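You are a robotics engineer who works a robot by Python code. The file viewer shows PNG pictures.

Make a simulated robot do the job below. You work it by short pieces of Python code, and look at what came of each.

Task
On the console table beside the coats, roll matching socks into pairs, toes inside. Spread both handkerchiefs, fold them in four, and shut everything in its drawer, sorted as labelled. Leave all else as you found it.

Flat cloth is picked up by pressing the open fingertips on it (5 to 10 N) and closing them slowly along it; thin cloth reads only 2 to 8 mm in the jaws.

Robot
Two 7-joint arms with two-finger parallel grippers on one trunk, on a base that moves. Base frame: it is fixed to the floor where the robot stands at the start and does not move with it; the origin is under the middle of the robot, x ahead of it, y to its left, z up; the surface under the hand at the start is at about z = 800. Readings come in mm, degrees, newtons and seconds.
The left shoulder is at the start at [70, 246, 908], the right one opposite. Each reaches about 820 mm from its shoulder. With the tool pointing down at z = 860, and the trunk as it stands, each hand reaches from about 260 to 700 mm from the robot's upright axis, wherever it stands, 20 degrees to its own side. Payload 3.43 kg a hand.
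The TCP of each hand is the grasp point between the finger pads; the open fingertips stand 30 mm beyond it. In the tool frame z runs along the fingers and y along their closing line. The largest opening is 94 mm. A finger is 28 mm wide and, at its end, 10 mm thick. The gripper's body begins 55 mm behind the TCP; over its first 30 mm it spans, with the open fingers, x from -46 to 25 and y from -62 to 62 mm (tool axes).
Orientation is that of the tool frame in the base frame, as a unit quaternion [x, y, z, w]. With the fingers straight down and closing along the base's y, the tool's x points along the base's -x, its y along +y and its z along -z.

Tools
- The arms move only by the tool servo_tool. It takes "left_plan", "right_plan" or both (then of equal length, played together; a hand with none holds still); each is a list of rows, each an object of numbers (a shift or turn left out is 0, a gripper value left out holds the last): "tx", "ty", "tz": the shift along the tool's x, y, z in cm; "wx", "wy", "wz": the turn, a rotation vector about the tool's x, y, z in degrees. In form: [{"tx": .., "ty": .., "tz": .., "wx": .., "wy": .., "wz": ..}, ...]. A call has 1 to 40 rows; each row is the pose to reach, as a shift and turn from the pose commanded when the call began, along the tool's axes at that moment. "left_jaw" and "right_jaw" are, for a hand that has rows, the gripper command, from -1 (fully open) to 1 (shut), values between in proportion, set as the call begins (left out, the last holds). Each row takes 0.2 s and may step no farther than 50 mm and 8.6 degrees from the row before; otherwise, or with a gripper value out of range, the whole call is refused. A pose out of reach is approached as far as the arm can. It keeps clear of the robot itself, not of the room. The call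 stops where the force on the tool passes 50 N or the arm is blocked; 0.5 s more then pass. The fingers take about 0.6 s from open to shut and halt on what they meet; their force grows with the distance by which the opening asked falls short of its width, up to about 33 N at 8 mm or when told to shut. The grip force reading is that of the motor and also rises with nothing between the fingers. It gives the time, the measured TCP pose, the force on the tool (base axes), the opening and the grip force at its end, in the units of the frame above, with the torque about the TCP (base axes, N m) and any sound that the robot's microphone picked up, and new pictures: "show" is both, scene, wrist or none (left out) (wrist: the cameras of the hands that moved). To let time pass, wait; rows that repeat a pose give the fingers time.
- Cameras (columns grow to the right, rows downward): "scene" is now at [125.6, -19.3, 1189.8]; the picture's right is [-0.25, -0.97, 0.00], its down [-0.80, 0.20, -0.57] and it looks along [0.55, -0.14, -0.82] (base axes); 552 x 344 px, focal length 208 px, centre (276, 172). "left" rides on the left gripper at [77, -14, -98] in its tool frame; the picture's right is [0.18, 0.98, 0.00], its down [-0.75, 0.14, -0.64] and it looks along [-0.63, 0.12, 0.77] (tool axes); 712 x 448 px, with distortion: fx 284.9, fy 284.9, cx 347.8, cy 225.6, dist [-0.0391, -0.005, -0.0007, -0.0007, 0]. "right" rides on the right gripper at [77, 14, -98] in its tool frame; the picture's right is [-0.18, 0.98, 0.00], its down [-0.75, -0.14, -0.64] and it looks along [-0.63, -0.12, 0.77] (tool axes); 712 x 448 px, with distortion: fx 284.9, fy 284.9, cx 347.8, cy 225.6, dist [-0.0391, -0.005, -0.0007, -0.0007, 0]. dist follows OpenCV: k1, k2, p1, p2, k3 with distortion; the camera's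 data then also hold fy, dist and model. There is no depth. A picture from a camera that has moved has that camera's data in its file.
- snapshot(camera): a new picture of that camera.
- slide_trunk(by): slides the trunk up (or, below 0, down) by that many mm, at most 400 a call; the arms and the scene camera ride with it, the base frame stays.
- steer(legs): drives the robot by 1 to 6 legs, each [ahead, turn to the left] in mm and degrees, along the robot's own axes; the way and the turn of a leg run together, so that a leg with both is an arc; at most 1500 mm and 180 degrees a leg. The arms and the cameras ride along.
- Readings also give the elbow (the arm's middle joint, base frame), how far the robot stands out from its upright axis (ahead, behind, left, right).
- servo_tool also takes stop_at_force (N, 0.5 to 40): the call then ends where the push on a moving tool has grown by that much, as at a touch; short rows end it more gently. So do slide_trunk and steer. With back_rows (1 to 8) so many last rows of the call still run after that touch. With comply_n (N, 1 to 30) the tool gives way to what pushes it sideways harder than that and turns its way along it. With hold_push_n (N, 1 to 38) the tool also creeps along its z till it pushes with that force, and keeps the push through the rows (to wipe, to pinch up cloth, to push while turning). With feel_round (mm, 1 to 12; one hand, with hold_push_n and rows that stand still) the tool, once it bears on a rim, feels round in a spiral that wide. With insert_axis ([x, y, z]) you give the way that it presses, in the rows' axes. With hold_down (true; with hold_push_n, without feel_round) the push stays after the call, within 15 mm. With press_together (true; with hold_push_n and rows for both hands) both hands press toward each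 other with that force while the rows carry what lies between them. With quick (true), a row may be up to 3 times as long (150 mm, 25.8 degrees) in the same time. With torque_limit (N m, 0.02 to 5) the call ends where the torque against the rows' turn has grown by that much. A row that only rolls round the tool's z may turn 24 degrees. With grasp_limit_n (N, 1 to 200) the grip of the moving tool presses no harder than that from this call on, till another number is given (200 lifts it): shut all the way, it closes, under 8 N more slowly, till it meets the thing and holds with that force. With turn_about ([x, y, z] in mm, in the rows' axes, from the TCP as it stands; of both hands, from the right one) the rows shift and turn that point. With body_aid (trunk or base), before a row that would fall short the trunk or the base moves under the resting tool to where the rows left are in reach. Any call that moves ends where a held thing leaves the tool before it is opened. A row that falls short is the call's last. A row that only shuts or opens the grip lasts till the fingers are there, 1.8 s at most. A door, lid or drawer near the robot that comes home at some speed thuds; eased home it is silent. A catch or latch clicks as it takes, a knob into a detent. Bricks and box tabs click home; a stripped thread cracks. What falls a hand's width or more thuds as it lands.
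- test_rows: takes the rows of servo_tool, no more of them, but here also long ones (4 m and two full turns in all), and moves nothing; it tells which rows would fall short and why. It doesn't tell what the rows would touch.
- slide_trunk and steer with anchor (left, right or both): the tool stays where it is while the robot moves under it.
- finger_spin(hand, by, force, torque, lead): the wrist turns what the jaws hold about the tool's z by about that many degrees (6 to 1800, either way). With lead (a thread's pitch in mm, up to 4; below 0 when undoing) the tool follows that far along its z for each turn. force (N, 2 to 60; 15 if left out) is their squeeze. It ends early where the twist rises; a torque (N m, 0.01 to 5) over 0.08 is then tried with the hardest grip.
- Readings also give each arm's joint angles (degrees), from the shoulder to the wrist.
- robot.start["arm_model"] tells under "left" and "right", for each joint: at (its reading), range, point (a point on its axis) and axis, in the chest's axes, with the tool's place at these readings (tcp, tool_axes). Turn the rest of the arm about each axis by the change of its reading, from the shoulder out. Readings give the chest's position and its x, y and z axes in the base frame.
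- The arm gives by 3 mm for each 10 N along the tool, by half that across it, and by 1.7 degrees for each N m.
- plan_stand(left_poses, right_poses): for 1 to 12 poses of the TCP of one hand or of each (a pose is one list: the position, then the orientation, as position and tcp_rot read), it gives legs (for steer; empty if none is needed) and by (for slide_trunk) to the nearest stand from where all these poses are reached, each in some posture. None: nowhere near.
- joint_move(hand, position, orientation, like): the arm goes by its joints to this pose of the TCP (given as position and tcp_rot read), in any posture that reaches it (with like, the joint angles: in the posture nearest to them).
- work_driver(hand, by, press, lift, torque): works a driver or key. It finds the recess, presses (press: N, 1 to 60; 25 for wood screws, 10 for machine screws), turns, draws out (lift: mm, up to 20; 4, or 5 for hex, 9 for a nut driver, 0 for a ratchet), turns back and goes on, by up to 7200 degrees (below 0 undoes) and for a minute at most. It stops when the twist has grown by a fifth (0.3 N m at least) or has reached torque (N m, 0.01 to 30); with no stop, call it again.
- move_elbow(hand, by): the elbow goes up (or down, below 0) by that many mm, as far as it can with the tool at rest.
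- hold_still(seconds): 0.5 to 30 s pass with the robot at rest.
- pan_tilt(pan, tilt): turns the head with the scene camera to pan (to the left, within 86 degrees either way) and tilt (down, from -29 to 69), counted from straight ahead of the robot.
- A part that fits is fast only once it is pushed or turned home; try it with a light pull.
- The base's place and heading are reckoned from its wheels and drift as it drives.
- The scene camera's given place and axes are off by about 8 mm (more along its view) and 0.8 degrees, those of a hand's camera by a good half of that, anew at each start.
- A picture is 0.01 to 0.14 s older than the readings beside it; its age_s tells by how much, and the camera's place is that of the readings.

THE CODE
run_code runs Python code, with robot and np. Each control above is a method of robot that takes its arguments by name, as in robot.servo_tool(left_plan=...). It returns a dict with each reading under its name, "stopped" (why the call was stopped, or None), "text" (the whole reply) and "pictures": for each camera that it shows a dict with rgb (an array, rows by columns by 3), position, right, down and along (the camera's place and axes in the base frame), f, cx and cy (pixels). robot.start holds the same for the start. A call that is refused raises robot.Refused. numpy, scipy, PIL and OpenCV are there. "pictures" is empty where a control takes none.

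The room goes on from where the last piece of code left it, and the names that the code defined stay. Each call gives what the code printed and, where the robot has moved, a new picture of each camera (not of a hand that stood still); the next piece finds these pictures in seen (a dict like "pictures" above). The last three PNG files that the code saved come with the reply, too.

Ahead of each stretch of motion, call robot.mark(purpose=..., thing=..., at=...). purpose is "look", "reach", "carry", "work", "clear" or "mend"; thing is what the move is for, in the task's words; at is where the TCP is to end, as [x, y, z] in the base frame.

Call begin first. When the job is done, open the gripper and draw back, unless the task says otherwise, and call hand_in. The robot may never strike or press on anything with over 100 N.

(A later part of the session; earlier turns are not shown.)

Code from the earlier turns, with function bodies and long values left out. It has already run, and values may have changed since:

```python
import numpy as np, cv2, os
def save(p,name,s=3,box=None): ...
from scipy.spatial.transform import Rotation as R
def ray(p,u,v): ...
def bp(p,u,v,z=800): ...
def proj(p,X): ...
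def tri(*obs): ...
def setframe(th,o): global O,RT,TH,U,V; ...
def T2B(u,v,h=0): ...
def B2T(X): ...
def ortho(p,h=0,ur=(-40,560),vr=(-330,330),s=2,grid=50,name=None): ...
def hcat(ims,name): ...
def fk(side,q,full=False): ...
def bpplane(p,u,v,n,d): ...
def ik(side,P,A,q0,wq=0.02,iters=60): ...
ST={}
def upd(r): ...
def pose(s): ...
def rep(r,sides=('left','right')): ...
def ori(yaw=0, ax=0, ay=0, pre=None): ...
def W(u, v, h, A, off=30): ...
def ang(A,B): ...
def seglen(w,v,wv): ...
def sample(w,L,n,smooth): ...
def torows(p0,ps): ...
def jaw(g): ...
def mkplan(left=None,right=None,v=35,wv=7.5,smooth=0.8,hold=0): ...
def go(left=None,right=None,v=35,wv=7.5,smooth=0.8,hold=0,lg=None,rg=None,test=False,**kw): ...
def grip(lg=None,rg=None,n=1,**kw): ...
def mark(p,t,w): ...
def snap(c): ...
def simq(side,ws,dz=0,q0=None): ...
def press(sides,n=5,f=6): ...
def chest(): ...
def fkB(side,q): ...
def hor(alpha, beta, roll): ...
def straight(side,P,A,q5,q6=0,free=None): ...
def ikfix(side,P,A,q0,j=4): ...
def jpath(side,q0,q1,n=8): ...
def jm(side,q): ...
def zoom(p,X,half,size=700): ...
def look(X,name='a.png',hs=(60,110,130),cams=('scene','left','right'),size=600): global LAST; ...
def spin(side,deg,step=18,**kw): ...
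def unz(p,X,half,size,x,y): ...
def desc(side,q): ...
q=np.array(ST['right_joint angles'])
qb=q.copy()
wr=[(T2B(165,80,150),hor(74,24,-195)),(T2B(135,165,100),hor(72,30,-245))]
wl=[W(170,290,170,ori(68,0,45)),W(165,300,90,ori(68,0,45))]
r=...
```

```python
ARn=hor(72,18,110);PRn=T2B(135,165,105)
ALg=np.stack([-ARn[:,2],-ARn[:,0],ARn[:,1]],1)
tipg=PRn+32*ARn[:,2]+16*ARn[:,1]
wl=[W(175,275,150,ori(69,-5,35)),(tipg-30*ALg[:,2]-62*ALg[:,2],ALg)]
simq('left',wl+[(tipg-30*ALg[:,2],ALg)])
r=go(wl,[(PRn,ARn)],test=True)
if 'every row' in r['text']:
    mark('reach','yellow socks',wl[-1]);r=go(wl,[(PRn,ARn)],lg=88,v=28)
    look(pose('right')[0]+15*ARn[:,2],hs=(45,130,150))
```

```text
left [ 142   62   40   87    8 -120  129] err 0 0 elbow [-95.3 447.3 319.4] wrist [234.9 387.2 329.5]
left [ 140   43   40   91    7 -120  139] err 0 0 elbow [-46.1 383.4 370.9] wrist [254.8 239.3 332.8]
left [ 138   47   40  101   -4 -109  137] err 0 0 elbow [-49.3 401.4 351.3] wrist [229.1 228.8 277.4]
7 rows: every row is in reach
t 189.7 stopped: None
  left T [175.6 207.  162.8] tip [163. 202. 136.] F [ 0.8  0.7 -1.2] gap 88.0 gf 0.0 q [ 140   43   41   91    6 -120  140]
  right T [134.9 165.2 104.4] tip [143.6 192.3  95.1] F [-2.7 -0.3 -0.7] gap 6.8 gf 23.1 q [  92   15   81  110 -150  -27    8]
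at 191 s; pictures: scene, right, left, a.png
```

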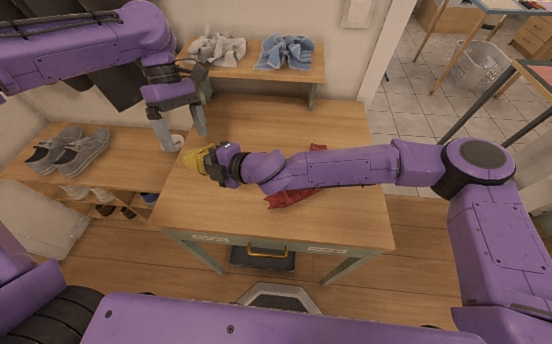

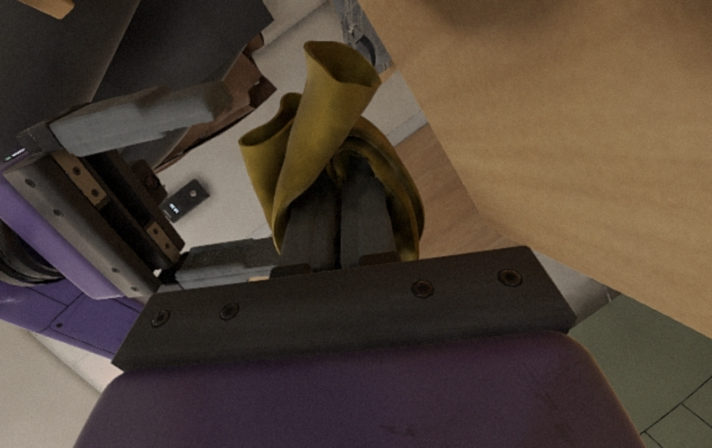

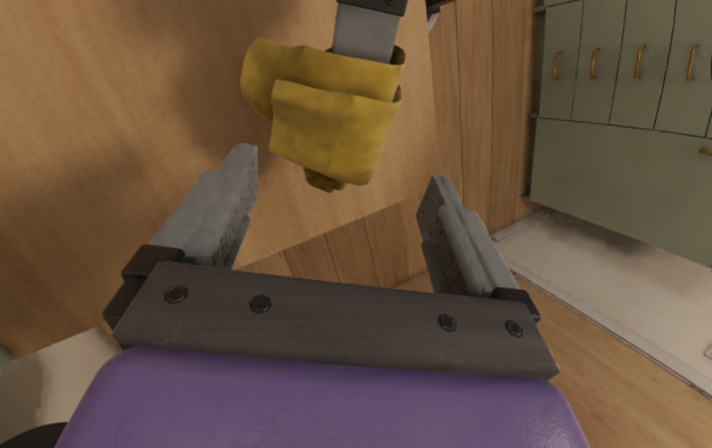

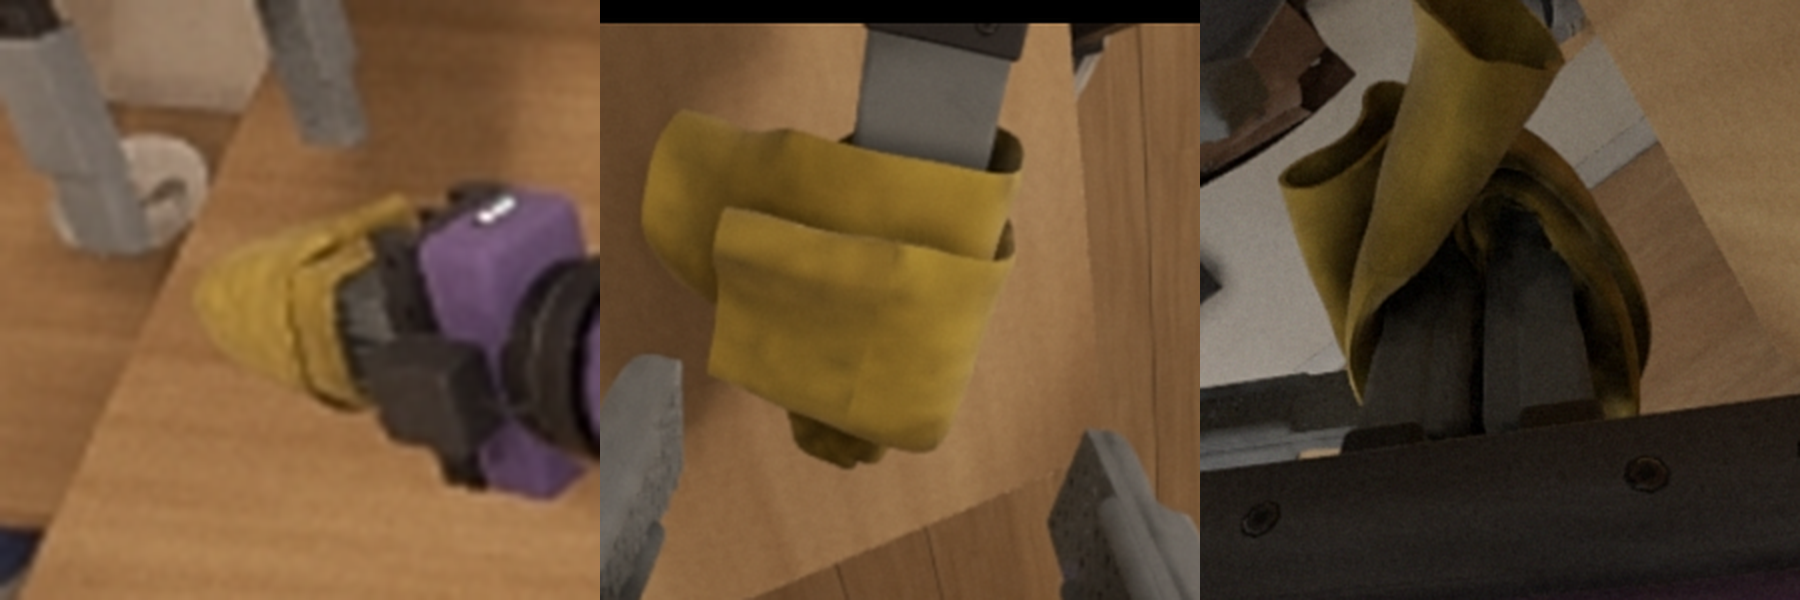

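```python
Lp,Rp=LAST['left'],LAST['right'];PR,ARm=pose('right')
for n,a,b in (('outer near',(274,82),(240,142)),('outer far',(271,151),(295,94)),('inner near',(257,39),(380,79)),('inner near2',(257,39),(305,42))):
    X,e=tri((Lp,*a),(Rp,*b));print(n,ARm.T@(X-PR),np.round(e,1))
def onplane(p,u,v,P,n):
    o,d=ray(p,u,v);return o+d*((P-o)@n)/(d@n)
for n,a,y in (('-x near',(403,63),-20),('-x far',(366,184),-25),('core end',(328,191),0),('inner tip',(242,80),5)):
    print(n,ARm.T@(onplane(Lp,*a,PR+y*ARm[:,1],ARm[:,1])-PR))
```

```text
outer near [ 44.1 -28.9  -5.6] [1.8 1.8]
outer far [ 46.7 -15.4  36.8] [0.8 0.8]
inner near [ 60.4  18.7 -15.5] [1.5 1.5]
inner near2 [ 64.7   3.7 -16.8] [6.3 6.3]
-x near [-16.7 -20.  -23.4]
-x far [-13.1 -25.   43.3]
core end [ 8.  -0.  68.9]
inner tip [67.3  5.   5.1]
at 191 s; pictures: none, as the robot has not moved
```

```python
ALg=np.stack([-ARm[:,2],-ARm[:,0],ARm[:,1]],1)
def Rpt(x,y,z):return PR+ARm@np.array([x,y,z])
wl=[(Rpt(6,-38,24)-30*ALg[:,2],ALg),(Rpt(6,26,24)-30*ALg[:,2],ALg)]
mark('work','yellow socks',wl[-1]);r=go(wl,lg=62,v=14)
r=grip(lg=45,n=1)
look(pose('right')[0]+20*ARm[:,2],hs=(45,150,150))
```

```text
t 192.6 stopped: None
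  left T [149.  184.9  99. ] tip [136.4 179.7  72.3] F [ 0.6  0.4 -0.1] gap 61.2 gf 0.2 q [ 135   48   42  102   -6 -107  138]
t 193.7 stopped: None
  left T [147.9 185.3  99.1] tip [135.4 180.   72.4] F [-3.9  3.3  1.8] gap 46.4 gf 7.0 q [ 135   48   42  102   -6 -107  138]
at 195 s; pictures: scene, left, a.png
```

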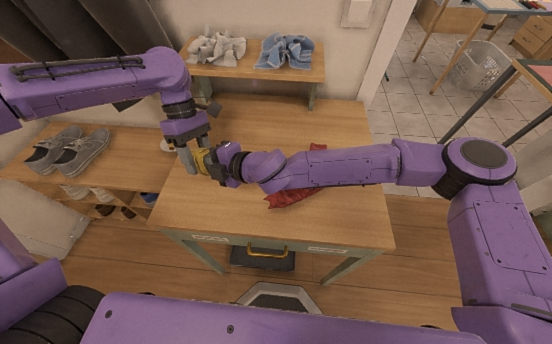

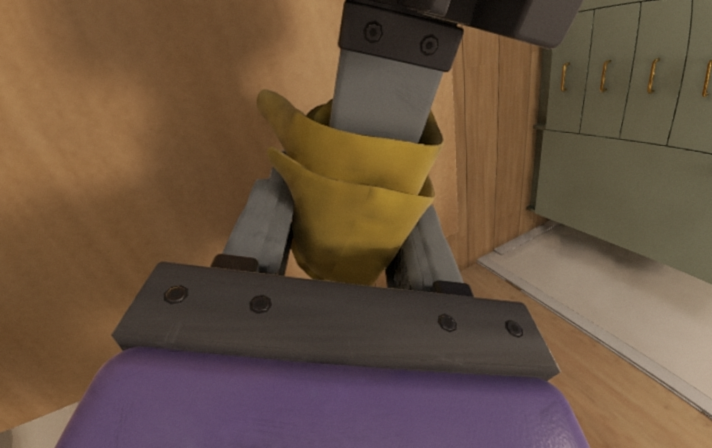

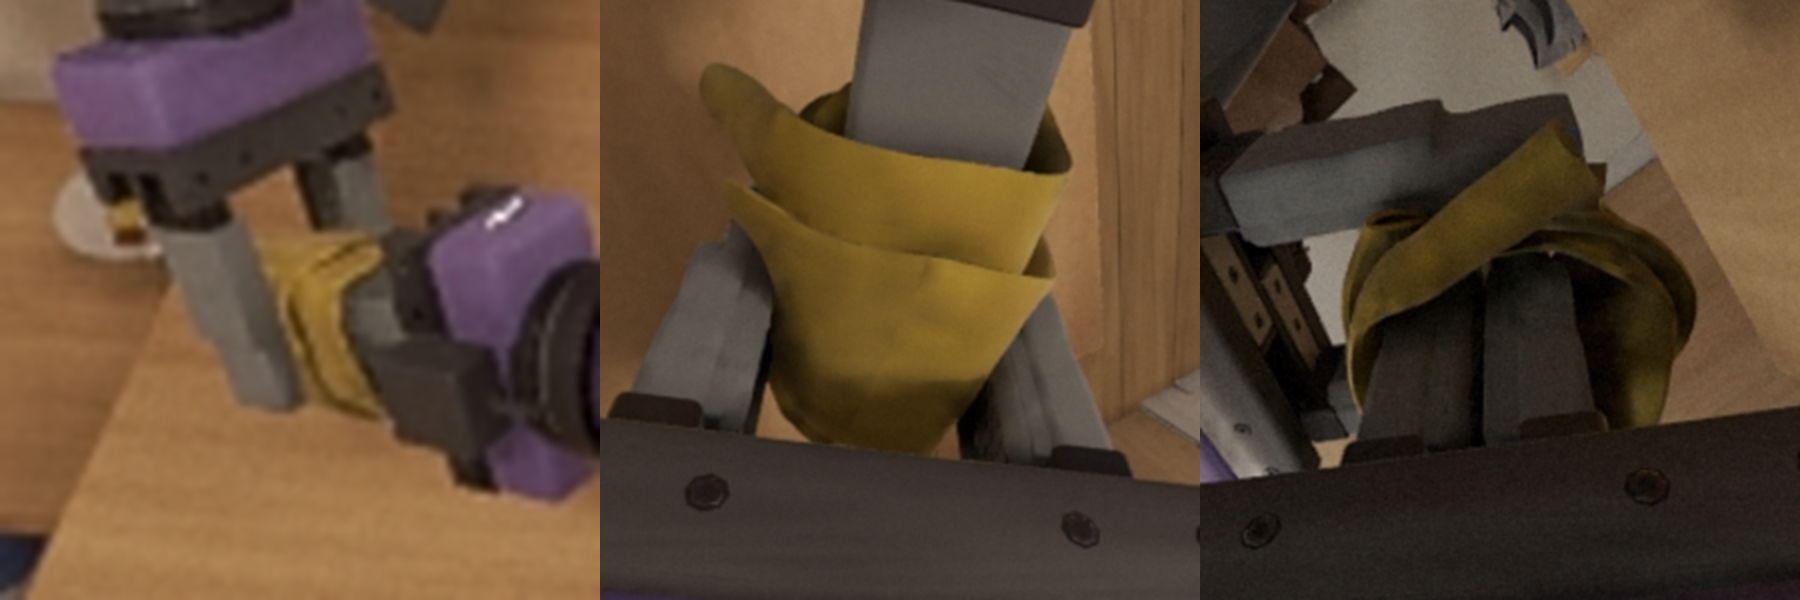

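```python
mark('clear','yellow socks',PR-85*ARm[:,2])
r=grip(rg=13,n=1)
r=go(right=[(PR-24*ARm[:,2],ARm)],v=8)
print(ST['left_finger_gap'],ST['left_grasp_force'],ST['left_contact_force'])
look(PR+15*ARm[:,2],hs=(45,150,150))
```

```text
t 196.5 stopped: None
  right T [137.5 163.6 102.6] tip [146.3 190.7  93.3] F [-0.4 -2.6 -1.6] gap 12.2 gf 0.1 q [  92   15   80  109 -150  -27    7]
t 198.2 stopped: stopped in row 5 (left hand): the held thing left the tool; the commanded pose is now the measured one
  right T [125.3 144.2 114. ] tip [134.2 171.3 104.7] F [-1.  -2.6 -1. ] gap 13.0 gf 0.0 q [  93   19   81  115 -149  -29    8]
    right off by 3.4 mm 0.4 deg
44.6 1.1 [0.6, 2.8, -0.1]
at 200 s; pictures: scene, right, a.png
```

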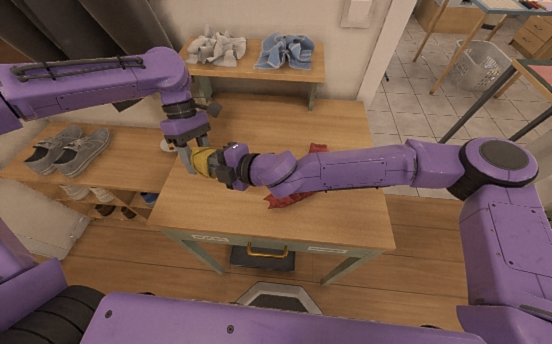

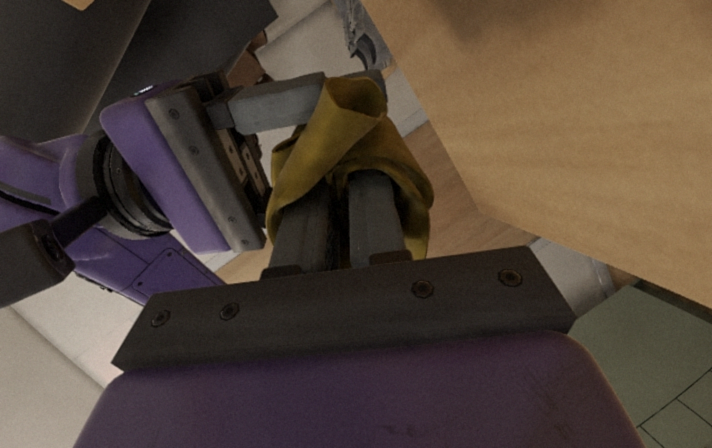

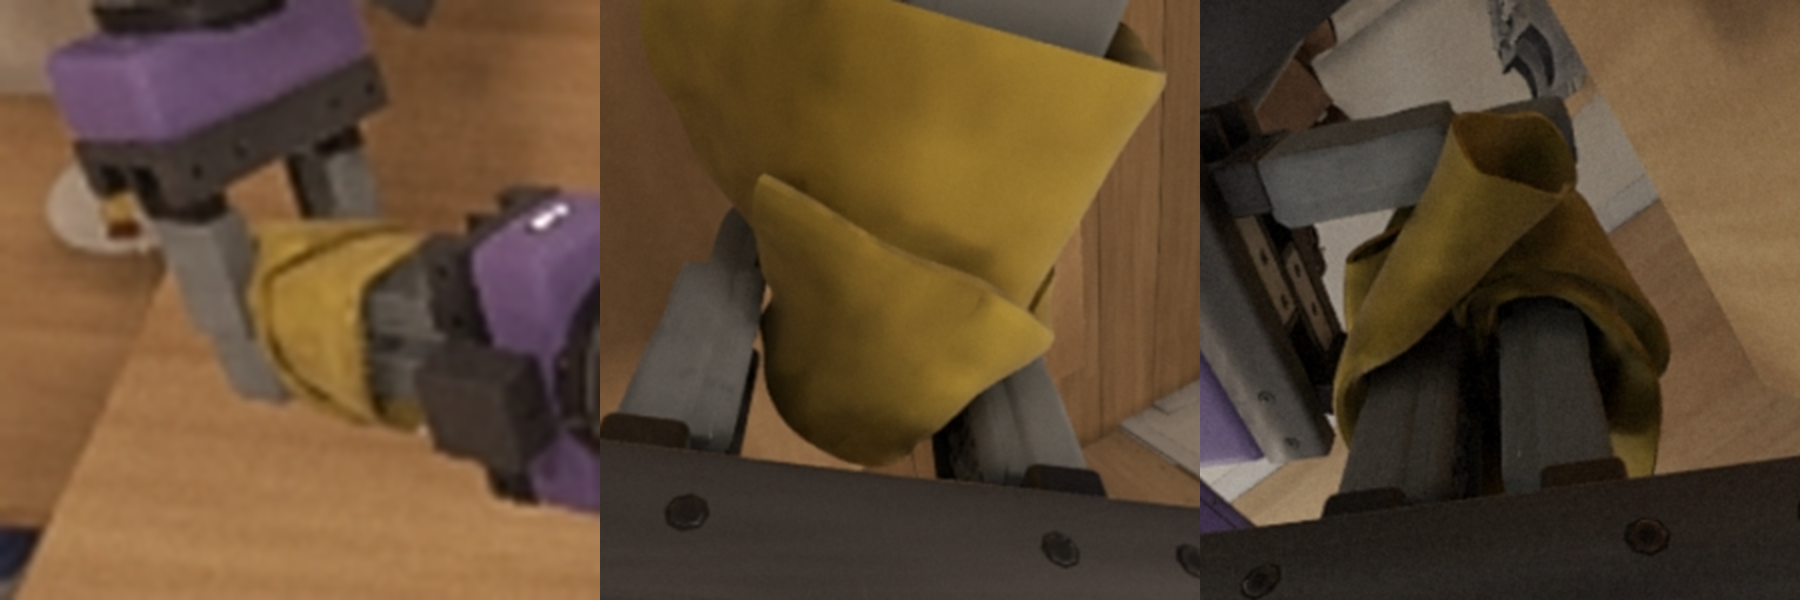

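```python
mark('mend','yellow socks',PR)
r=grip(rg=0,n=1,grasp_limit_n=15)
r=go(right=[(PR+4*ARm[:,2],ARm)],v=10)
r=grip(lg=70,n=1)
PR,ARm=pose('right')
wl=[(Rpt(6,-48,18)-30*ALg[:,2],ALg),(Rpt(0,-52,-25)-30*ALg[:,2],ALg)]
r=go(wl,test=True)
if 'every row' in r['text']:
    r=go(wl,v=22)
look(PR,hs=(45,150,150))
```

```text
t 200.7 stopped: None
  right T [125.5 144.  113.6] tip [134.4 171.1 104.4] F [-2.2 -1.6 -0.2] gap 7.6 gf 11.4 q [  93   19   81  115 -149  -29    8]
t 202.1 stopped: None
  right T [130.4 157.7 108.6] tip [138.8 185.1  99.6] F [-16.3 -38.6  12.8] gap 7.0 gf 26.2 q [  92   17   81  112 -150  -26    7]
    right off by 13.6 mm 1.0 deg
t 207.7 stopped: None
  left T [149.  185.6  98.7] tip [136.5 180.1  72. ] F [-0.1  0.7 -0.7] gap 70.4 gf 0.0 q [ 135   48   42  102   -6 -107  138]
5 rows: every row is in reach
t 209.6 stopped: None
  left T [161.9 159.7 183.8] tip [149.3 154.8 157. ] F [ 0.5  0.3 -0.8] gap 70.4 gf 0.0 q [ 142   39   43   94   10 -118  144]
at 210 s; pictures: scene, right, left, a.png
```

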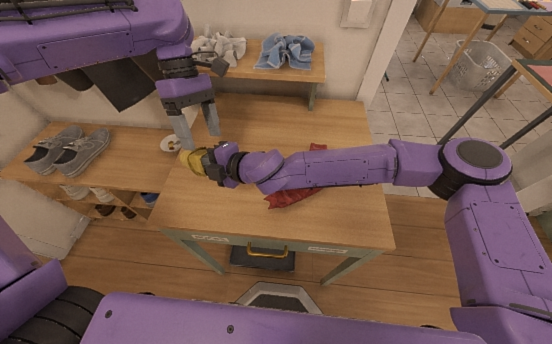

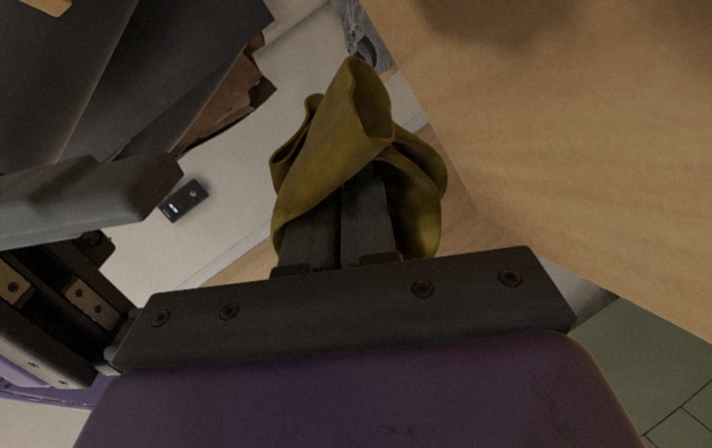

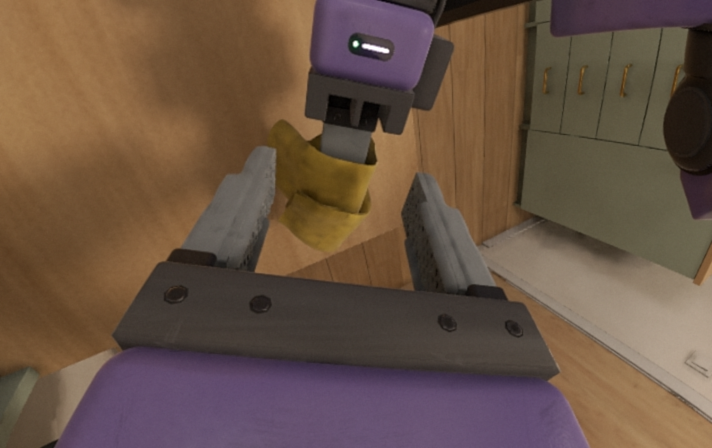

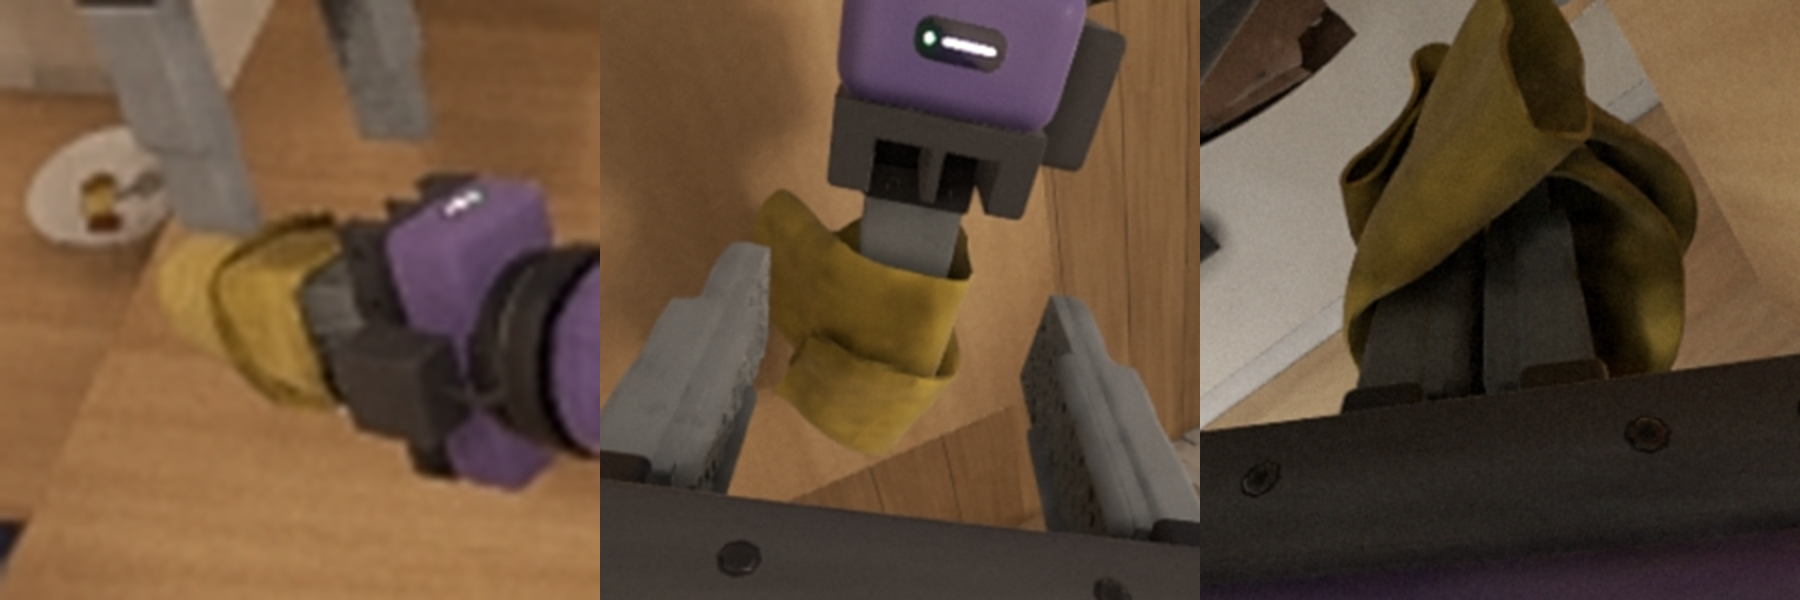

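```python
Lp=LAST['left'];PR,ARm=pose('right')
for n,a,y in (('edge',(322,152),-19),('edge',(370,166),-19),('carriage',(325,123),-18),('carriage',(372,130),-18),('cuff corner',(280,121),0),('outer edge',(350,213),-24),('outer end',(330,251),-15),('body',(306,115),-60),('body',(402,134),-60)):
    print(n,ARm.T@(onplane(Lp,*a,PR+y*ARm[:,1],ARm[:,1])-PR))
save(Lp,'a.png',5,(230,60,450,270))
```

```text
edge [ 15.9 -19.  -24.9]
edge [-14.7 -19.  -21.3]
carriage [ 16.7 -18.  -42.3]
carriage [-10.4 -18.  -43.5]
cuff corner [ 44.6   0.  -31.5]
outer edge [ -9.  -24.   13.4]
outer end [ -2.3 -15.   61.1]
body [ 24.8 -60.  -59.8]
body [-16.5 -60.  -59.7]
at 210 s; pictures: a.png
```

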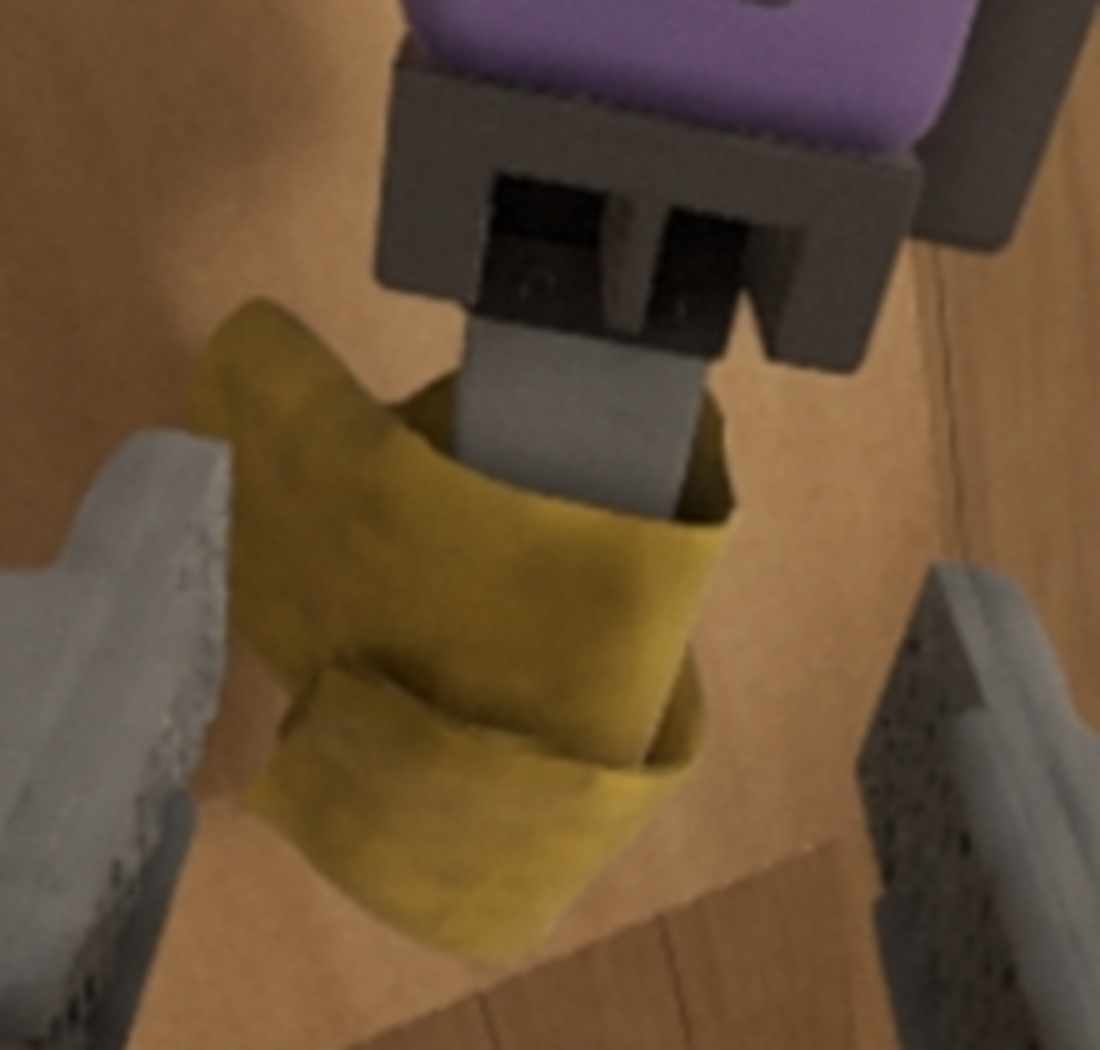

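```python
ARm=hor(72,28,92);PR=T2B(128,170,43)
A_=np.stack([-ARm[:,2],-ARm[:,0],ARm[:,1]],1);ALs=A_@R.from_rotvec([0,np.radians(8),0]).as_matrix()
def Lat(x,y,z,A):return (Rpt(x,y,z)-30*A[:,2],A)
wl=[Lat(0,-36,-32,ALs)]
simq('left',wl+[Lat(0,8,-38,ALs)]);simq('right',[(PR,ARm)])
r=go(wl,[(PR,ARm)],test=True)
if 'every row' in r['text']:
    mark('carry','yellow socks',PR);r=go(wl,[(PR,ARm)],lg=36,v=18,wv=5)
    PR,ARm=pose('right');look(PR,hs=(45,130,150))
```

```text
left [140  68  43 114 -12 -90 129] err 0 0 elbow [-107.8  461.6  295.5] wrist [172.9 279.3 267.7]
left [135  66  43 117 -18 -81 127] err 0 0 elbow [-97.1 458.3 292.1] wrist [163.4 255.2 231.6]
right [ 100    7   69  106 -148  -26   -2] err 0 0 elbow [  76.3 -302.5  254.3] wrist [ 76.2  10.4 132.2]
5 rows: every row is in reach
t 211.8 stopped: None
  left T [132.9 174.9 114.2] tip [126.5 158.4  90. ] F [ 0.6 -1.1 -0.2] gap 38.2 gf 0.1 q [140  68  43 113 -12 -90 129]
  right T [128.1 169.7  42.7] tip [136.1 195.   28.7] F [-1.7 -0.3 -0.4] gap 6.8 gf 26.7 q [ 100    8   69  106 -148  -25   -3]
at 214 s; pictures: scene, right, left, a.png
```

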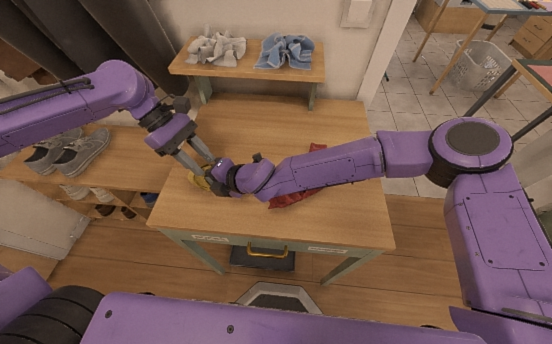

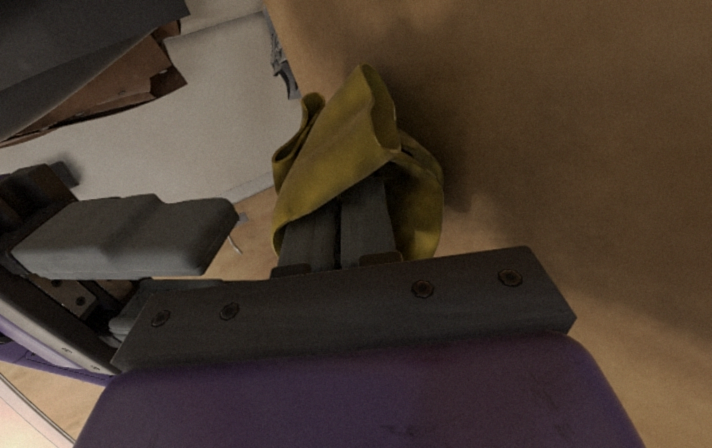

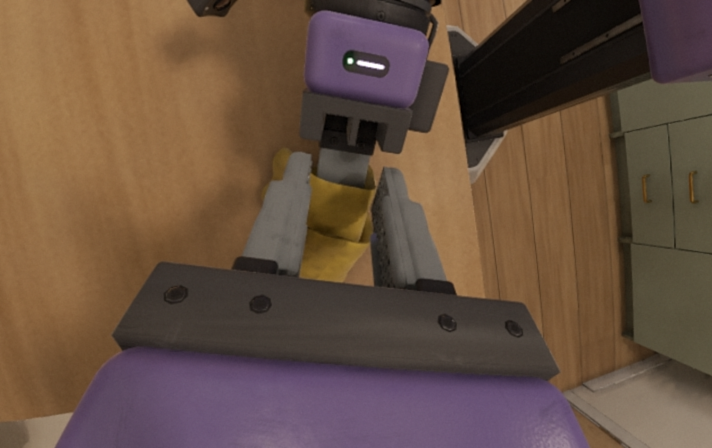

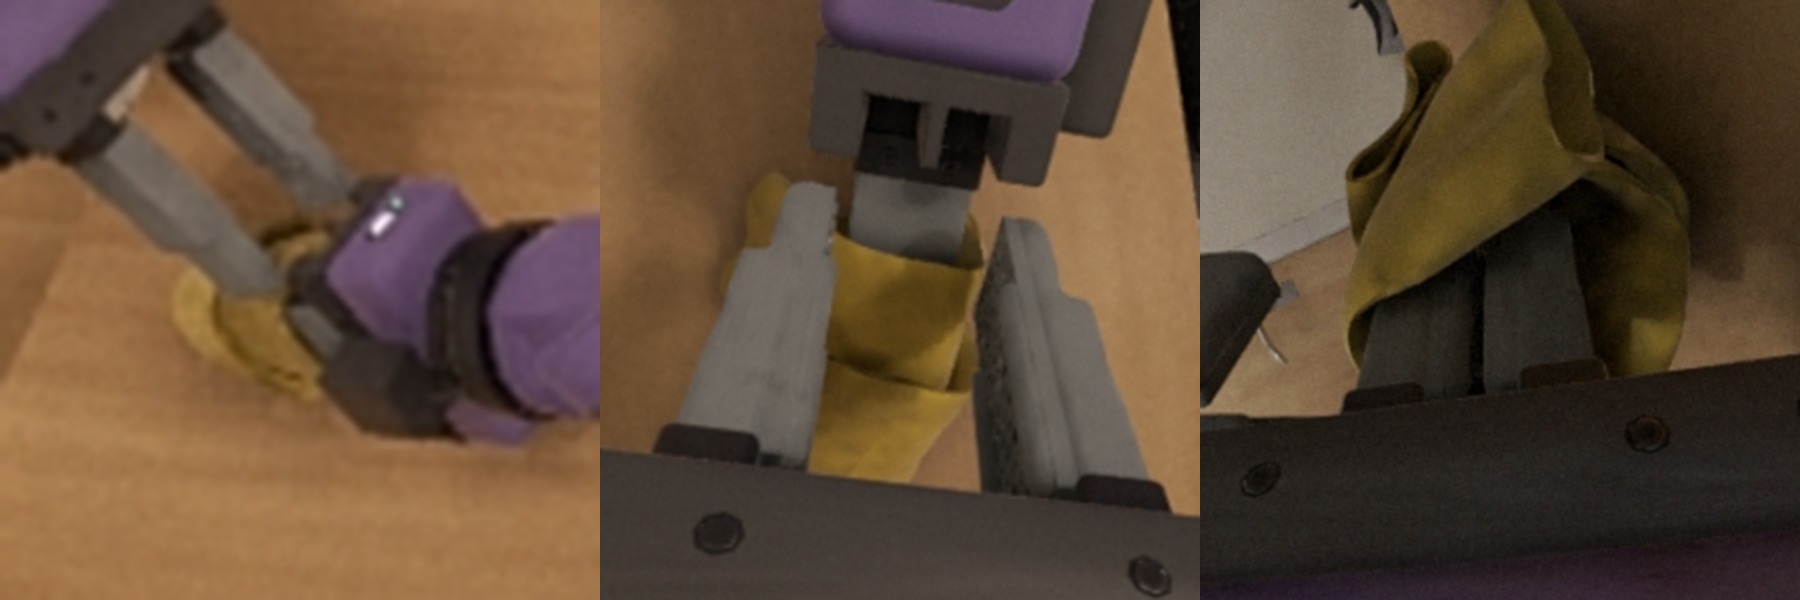

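```python
wl=[Lat(0.5,-28,-36,ALs),Lat(0.5,8,-40,ALs)]
r=go(wl,test=True)
if 'every row' in r['text']:
    mark('reach','yellow socks',wl[-1]);r=go(wl,v=8,stop_at_force=4)
    look(PR,hs=(45,130,150))
```

```text
3 rows: every row is in reach
t 217.4 stopped: stopped in row 5 (left hand): the force on the tool changed by as much as was asked; the commanded pose now lies on the row's line, as far along as the tool got
  left T [128.3 163.6 101.4] tip [121.9 147.1  77.2] F [ 0.7 -0.4  0.9] gap 35.5 gf 1.4 q [139  67  42 115 -14 -86 128]
    left off by 27.7 mm 0.3 deg
at 217 s; pictures: scene, left, a.png
```

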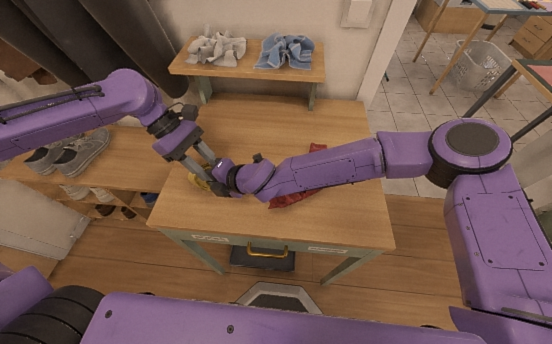

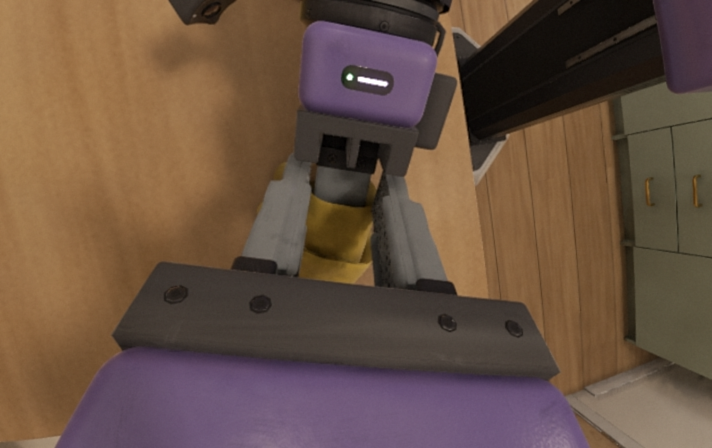

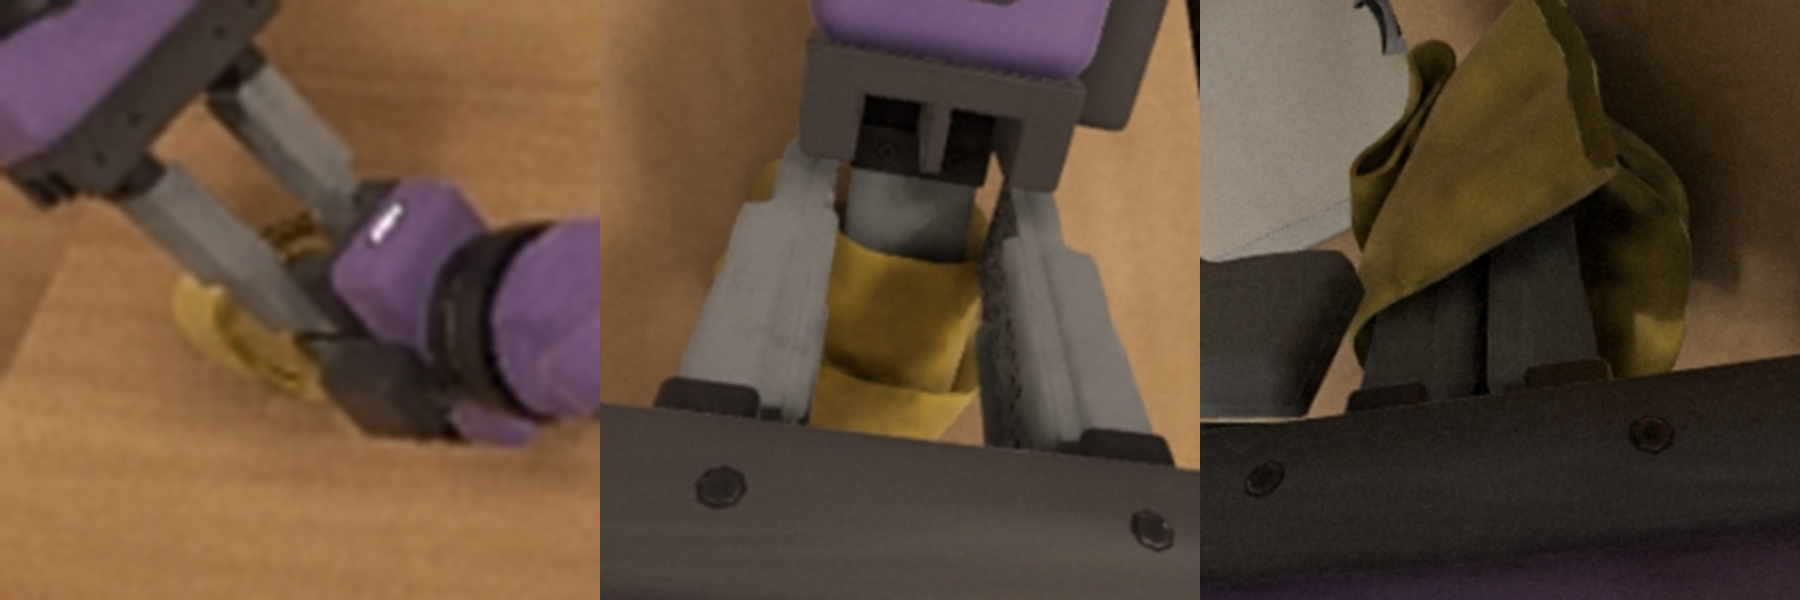

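```python
P,A=pose('left');PR,ARm=pose('right');print(ARm.T@(P+30*A[:,2]-PR),ST['right_contact_force'])
wl=[Lat(0.5,-10,-37,ALs),Lat(0.5,6,-38,ALs)]
mark('reach','yellow socks',wl[-1]);r=go(wl,v=5,stop_at_force=8)
P,A=pose('left');PR,ARm=pose('right');print(ARm.T@(P+30*A[:,2]-PR),ARm.T@np.array(ST['left_contact_force']))
look(PR,hs=(45,130,150))
```

```text
[ -0.  -20.3 -36.9] [-2.0, -0.6, 0.1]
t 218.8 stopped: stopped in row 4 (left hand): the force on the tool changed by as much as was asked; the commanded pose now lies on the row's line, as far along as the tool got
  left T [128.1 162.4  98.9] tip [121.6 146.   74.6] F [ 1.  -0.4  1.5] gap 35.6 gf 2.0 q [139  66  42 115 -14 -85 128]
    left off by 23.5 mm 0.2 deg
[  0.1 -19.8 -36.9] [ 1.  -1.3 -0.8]
at 219 s; pictures: scene, a.png
```

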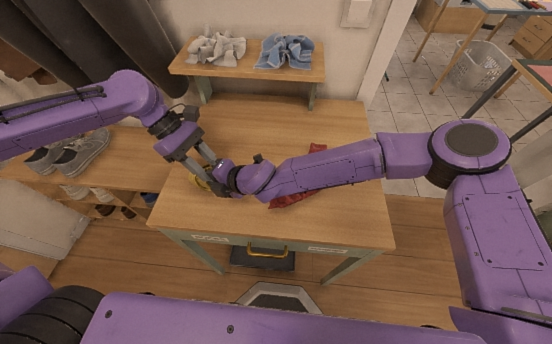

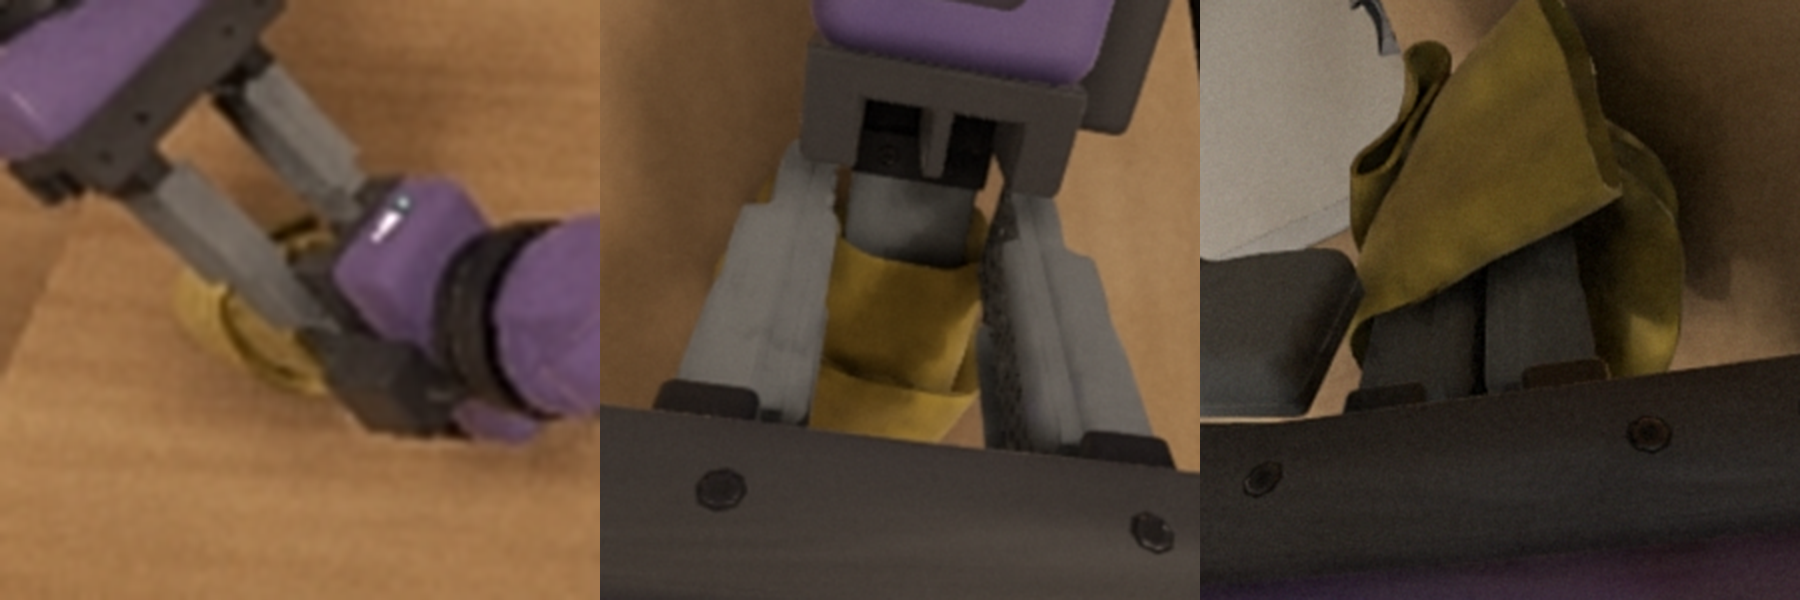

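```python
P,A=pose('left');PR,ARm=pose('right')
r=grip(lg=43,n=1)
wl=[Lat(0,7,-38.5,ALs)]
mark('reach','yellow socks',wl[-1]);r=go(wl,v=6,stop_at_force=5)
P,A=pose('left');PR,ARm=pose('right');print(ARm.T@(P+30*A[:,2]-PR),ARm.T@np.array(ST['left_contact_force']))
look(PR,hs=(45,130,150))
```

```text
t 219.4 stopped: None
  left T [127.4 162.3  98.6] tip [121.  145.9  74.3] F [ 0.8 -0.7 -0.5] gap 42.7 gf 0.2 q [139  67  42 116 -14 -85 128]
t 221.4 stopped: None
  left T [123.1 149.8  75.8] tip [116.6 133.5  51.5] F [ 0.6 -0.5 -0.9] gap 42.7 gf 0.0 q [136  65  41 117 -18 -80 126]
[  0.1   6.9 -38. ] [0.8 0.9 0.2]
at 221 s; pictures: scene, left, a.png
```

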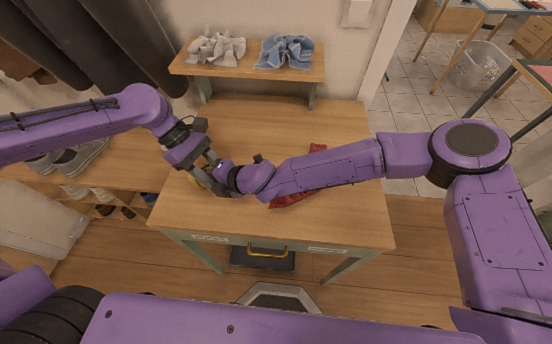

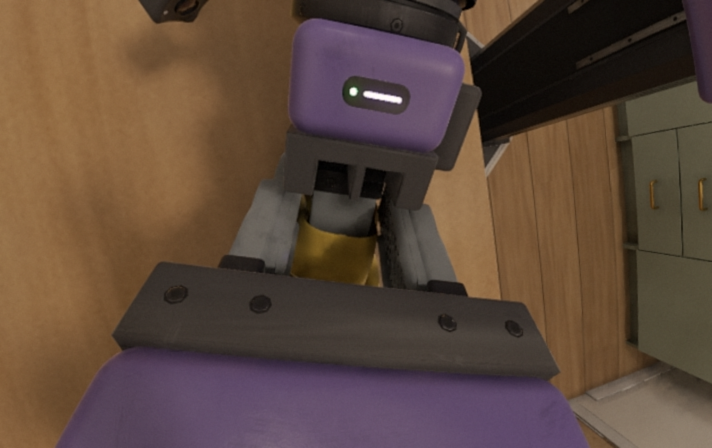

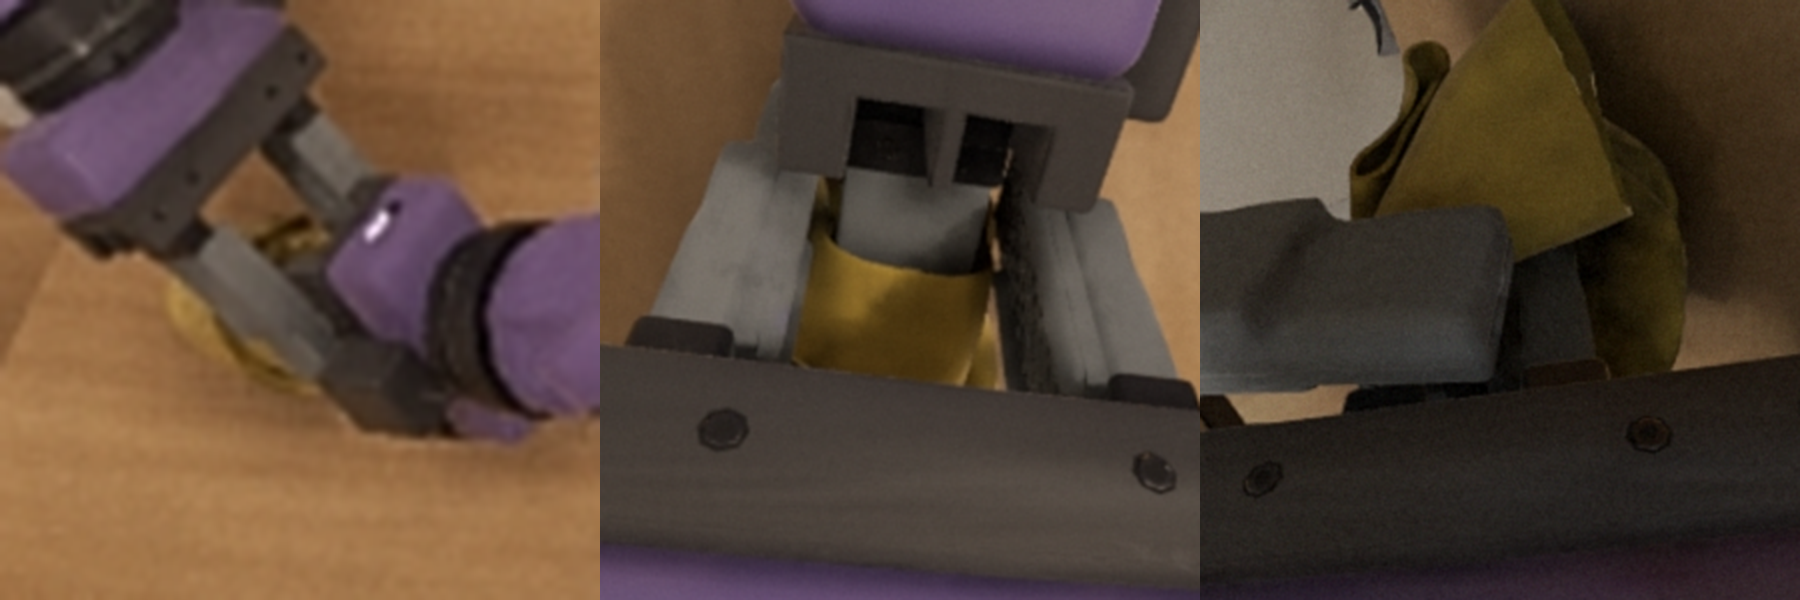

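```python
PR,ARm=pose('right');PR0=PR.copy()
mark('work','yellow socks',PR-22*ARm[:,2])
rows=[{'tz':-x} for x in (0.3,0.7,1.1,1.5,1.9,2.2)]
r=rep(robot.servo_tool(right_plan=rows,left_plan=[{'tz':0}]*6,left_jaw=jaw(33),stop_at_force=7))
look(PR,hs=(45,130,150))
```

```text
t 222.6 stopped: stopped in row 3 (left hand): the force on the tool changed by as much as was asked; the commanded pose now lies on the row's line, as far along as the tool got
  left T [122.5 148.5  76.3] tip [116.1 132.   52.1] F [ 0.8 -1.5 -0.4] gap 37.8 gf 12.4 q [136  66  41 118 -18 -79 126]
  right T [127.2 166.6  40.6] tip [135.3 191.8  26.5] F [-2.4 -0.1 -0.3] gap 6.8 gf 26.2 q [ 100    8   69  107 -148  -25   -3]
at 223 s; pictures: scene, left, a.png
```

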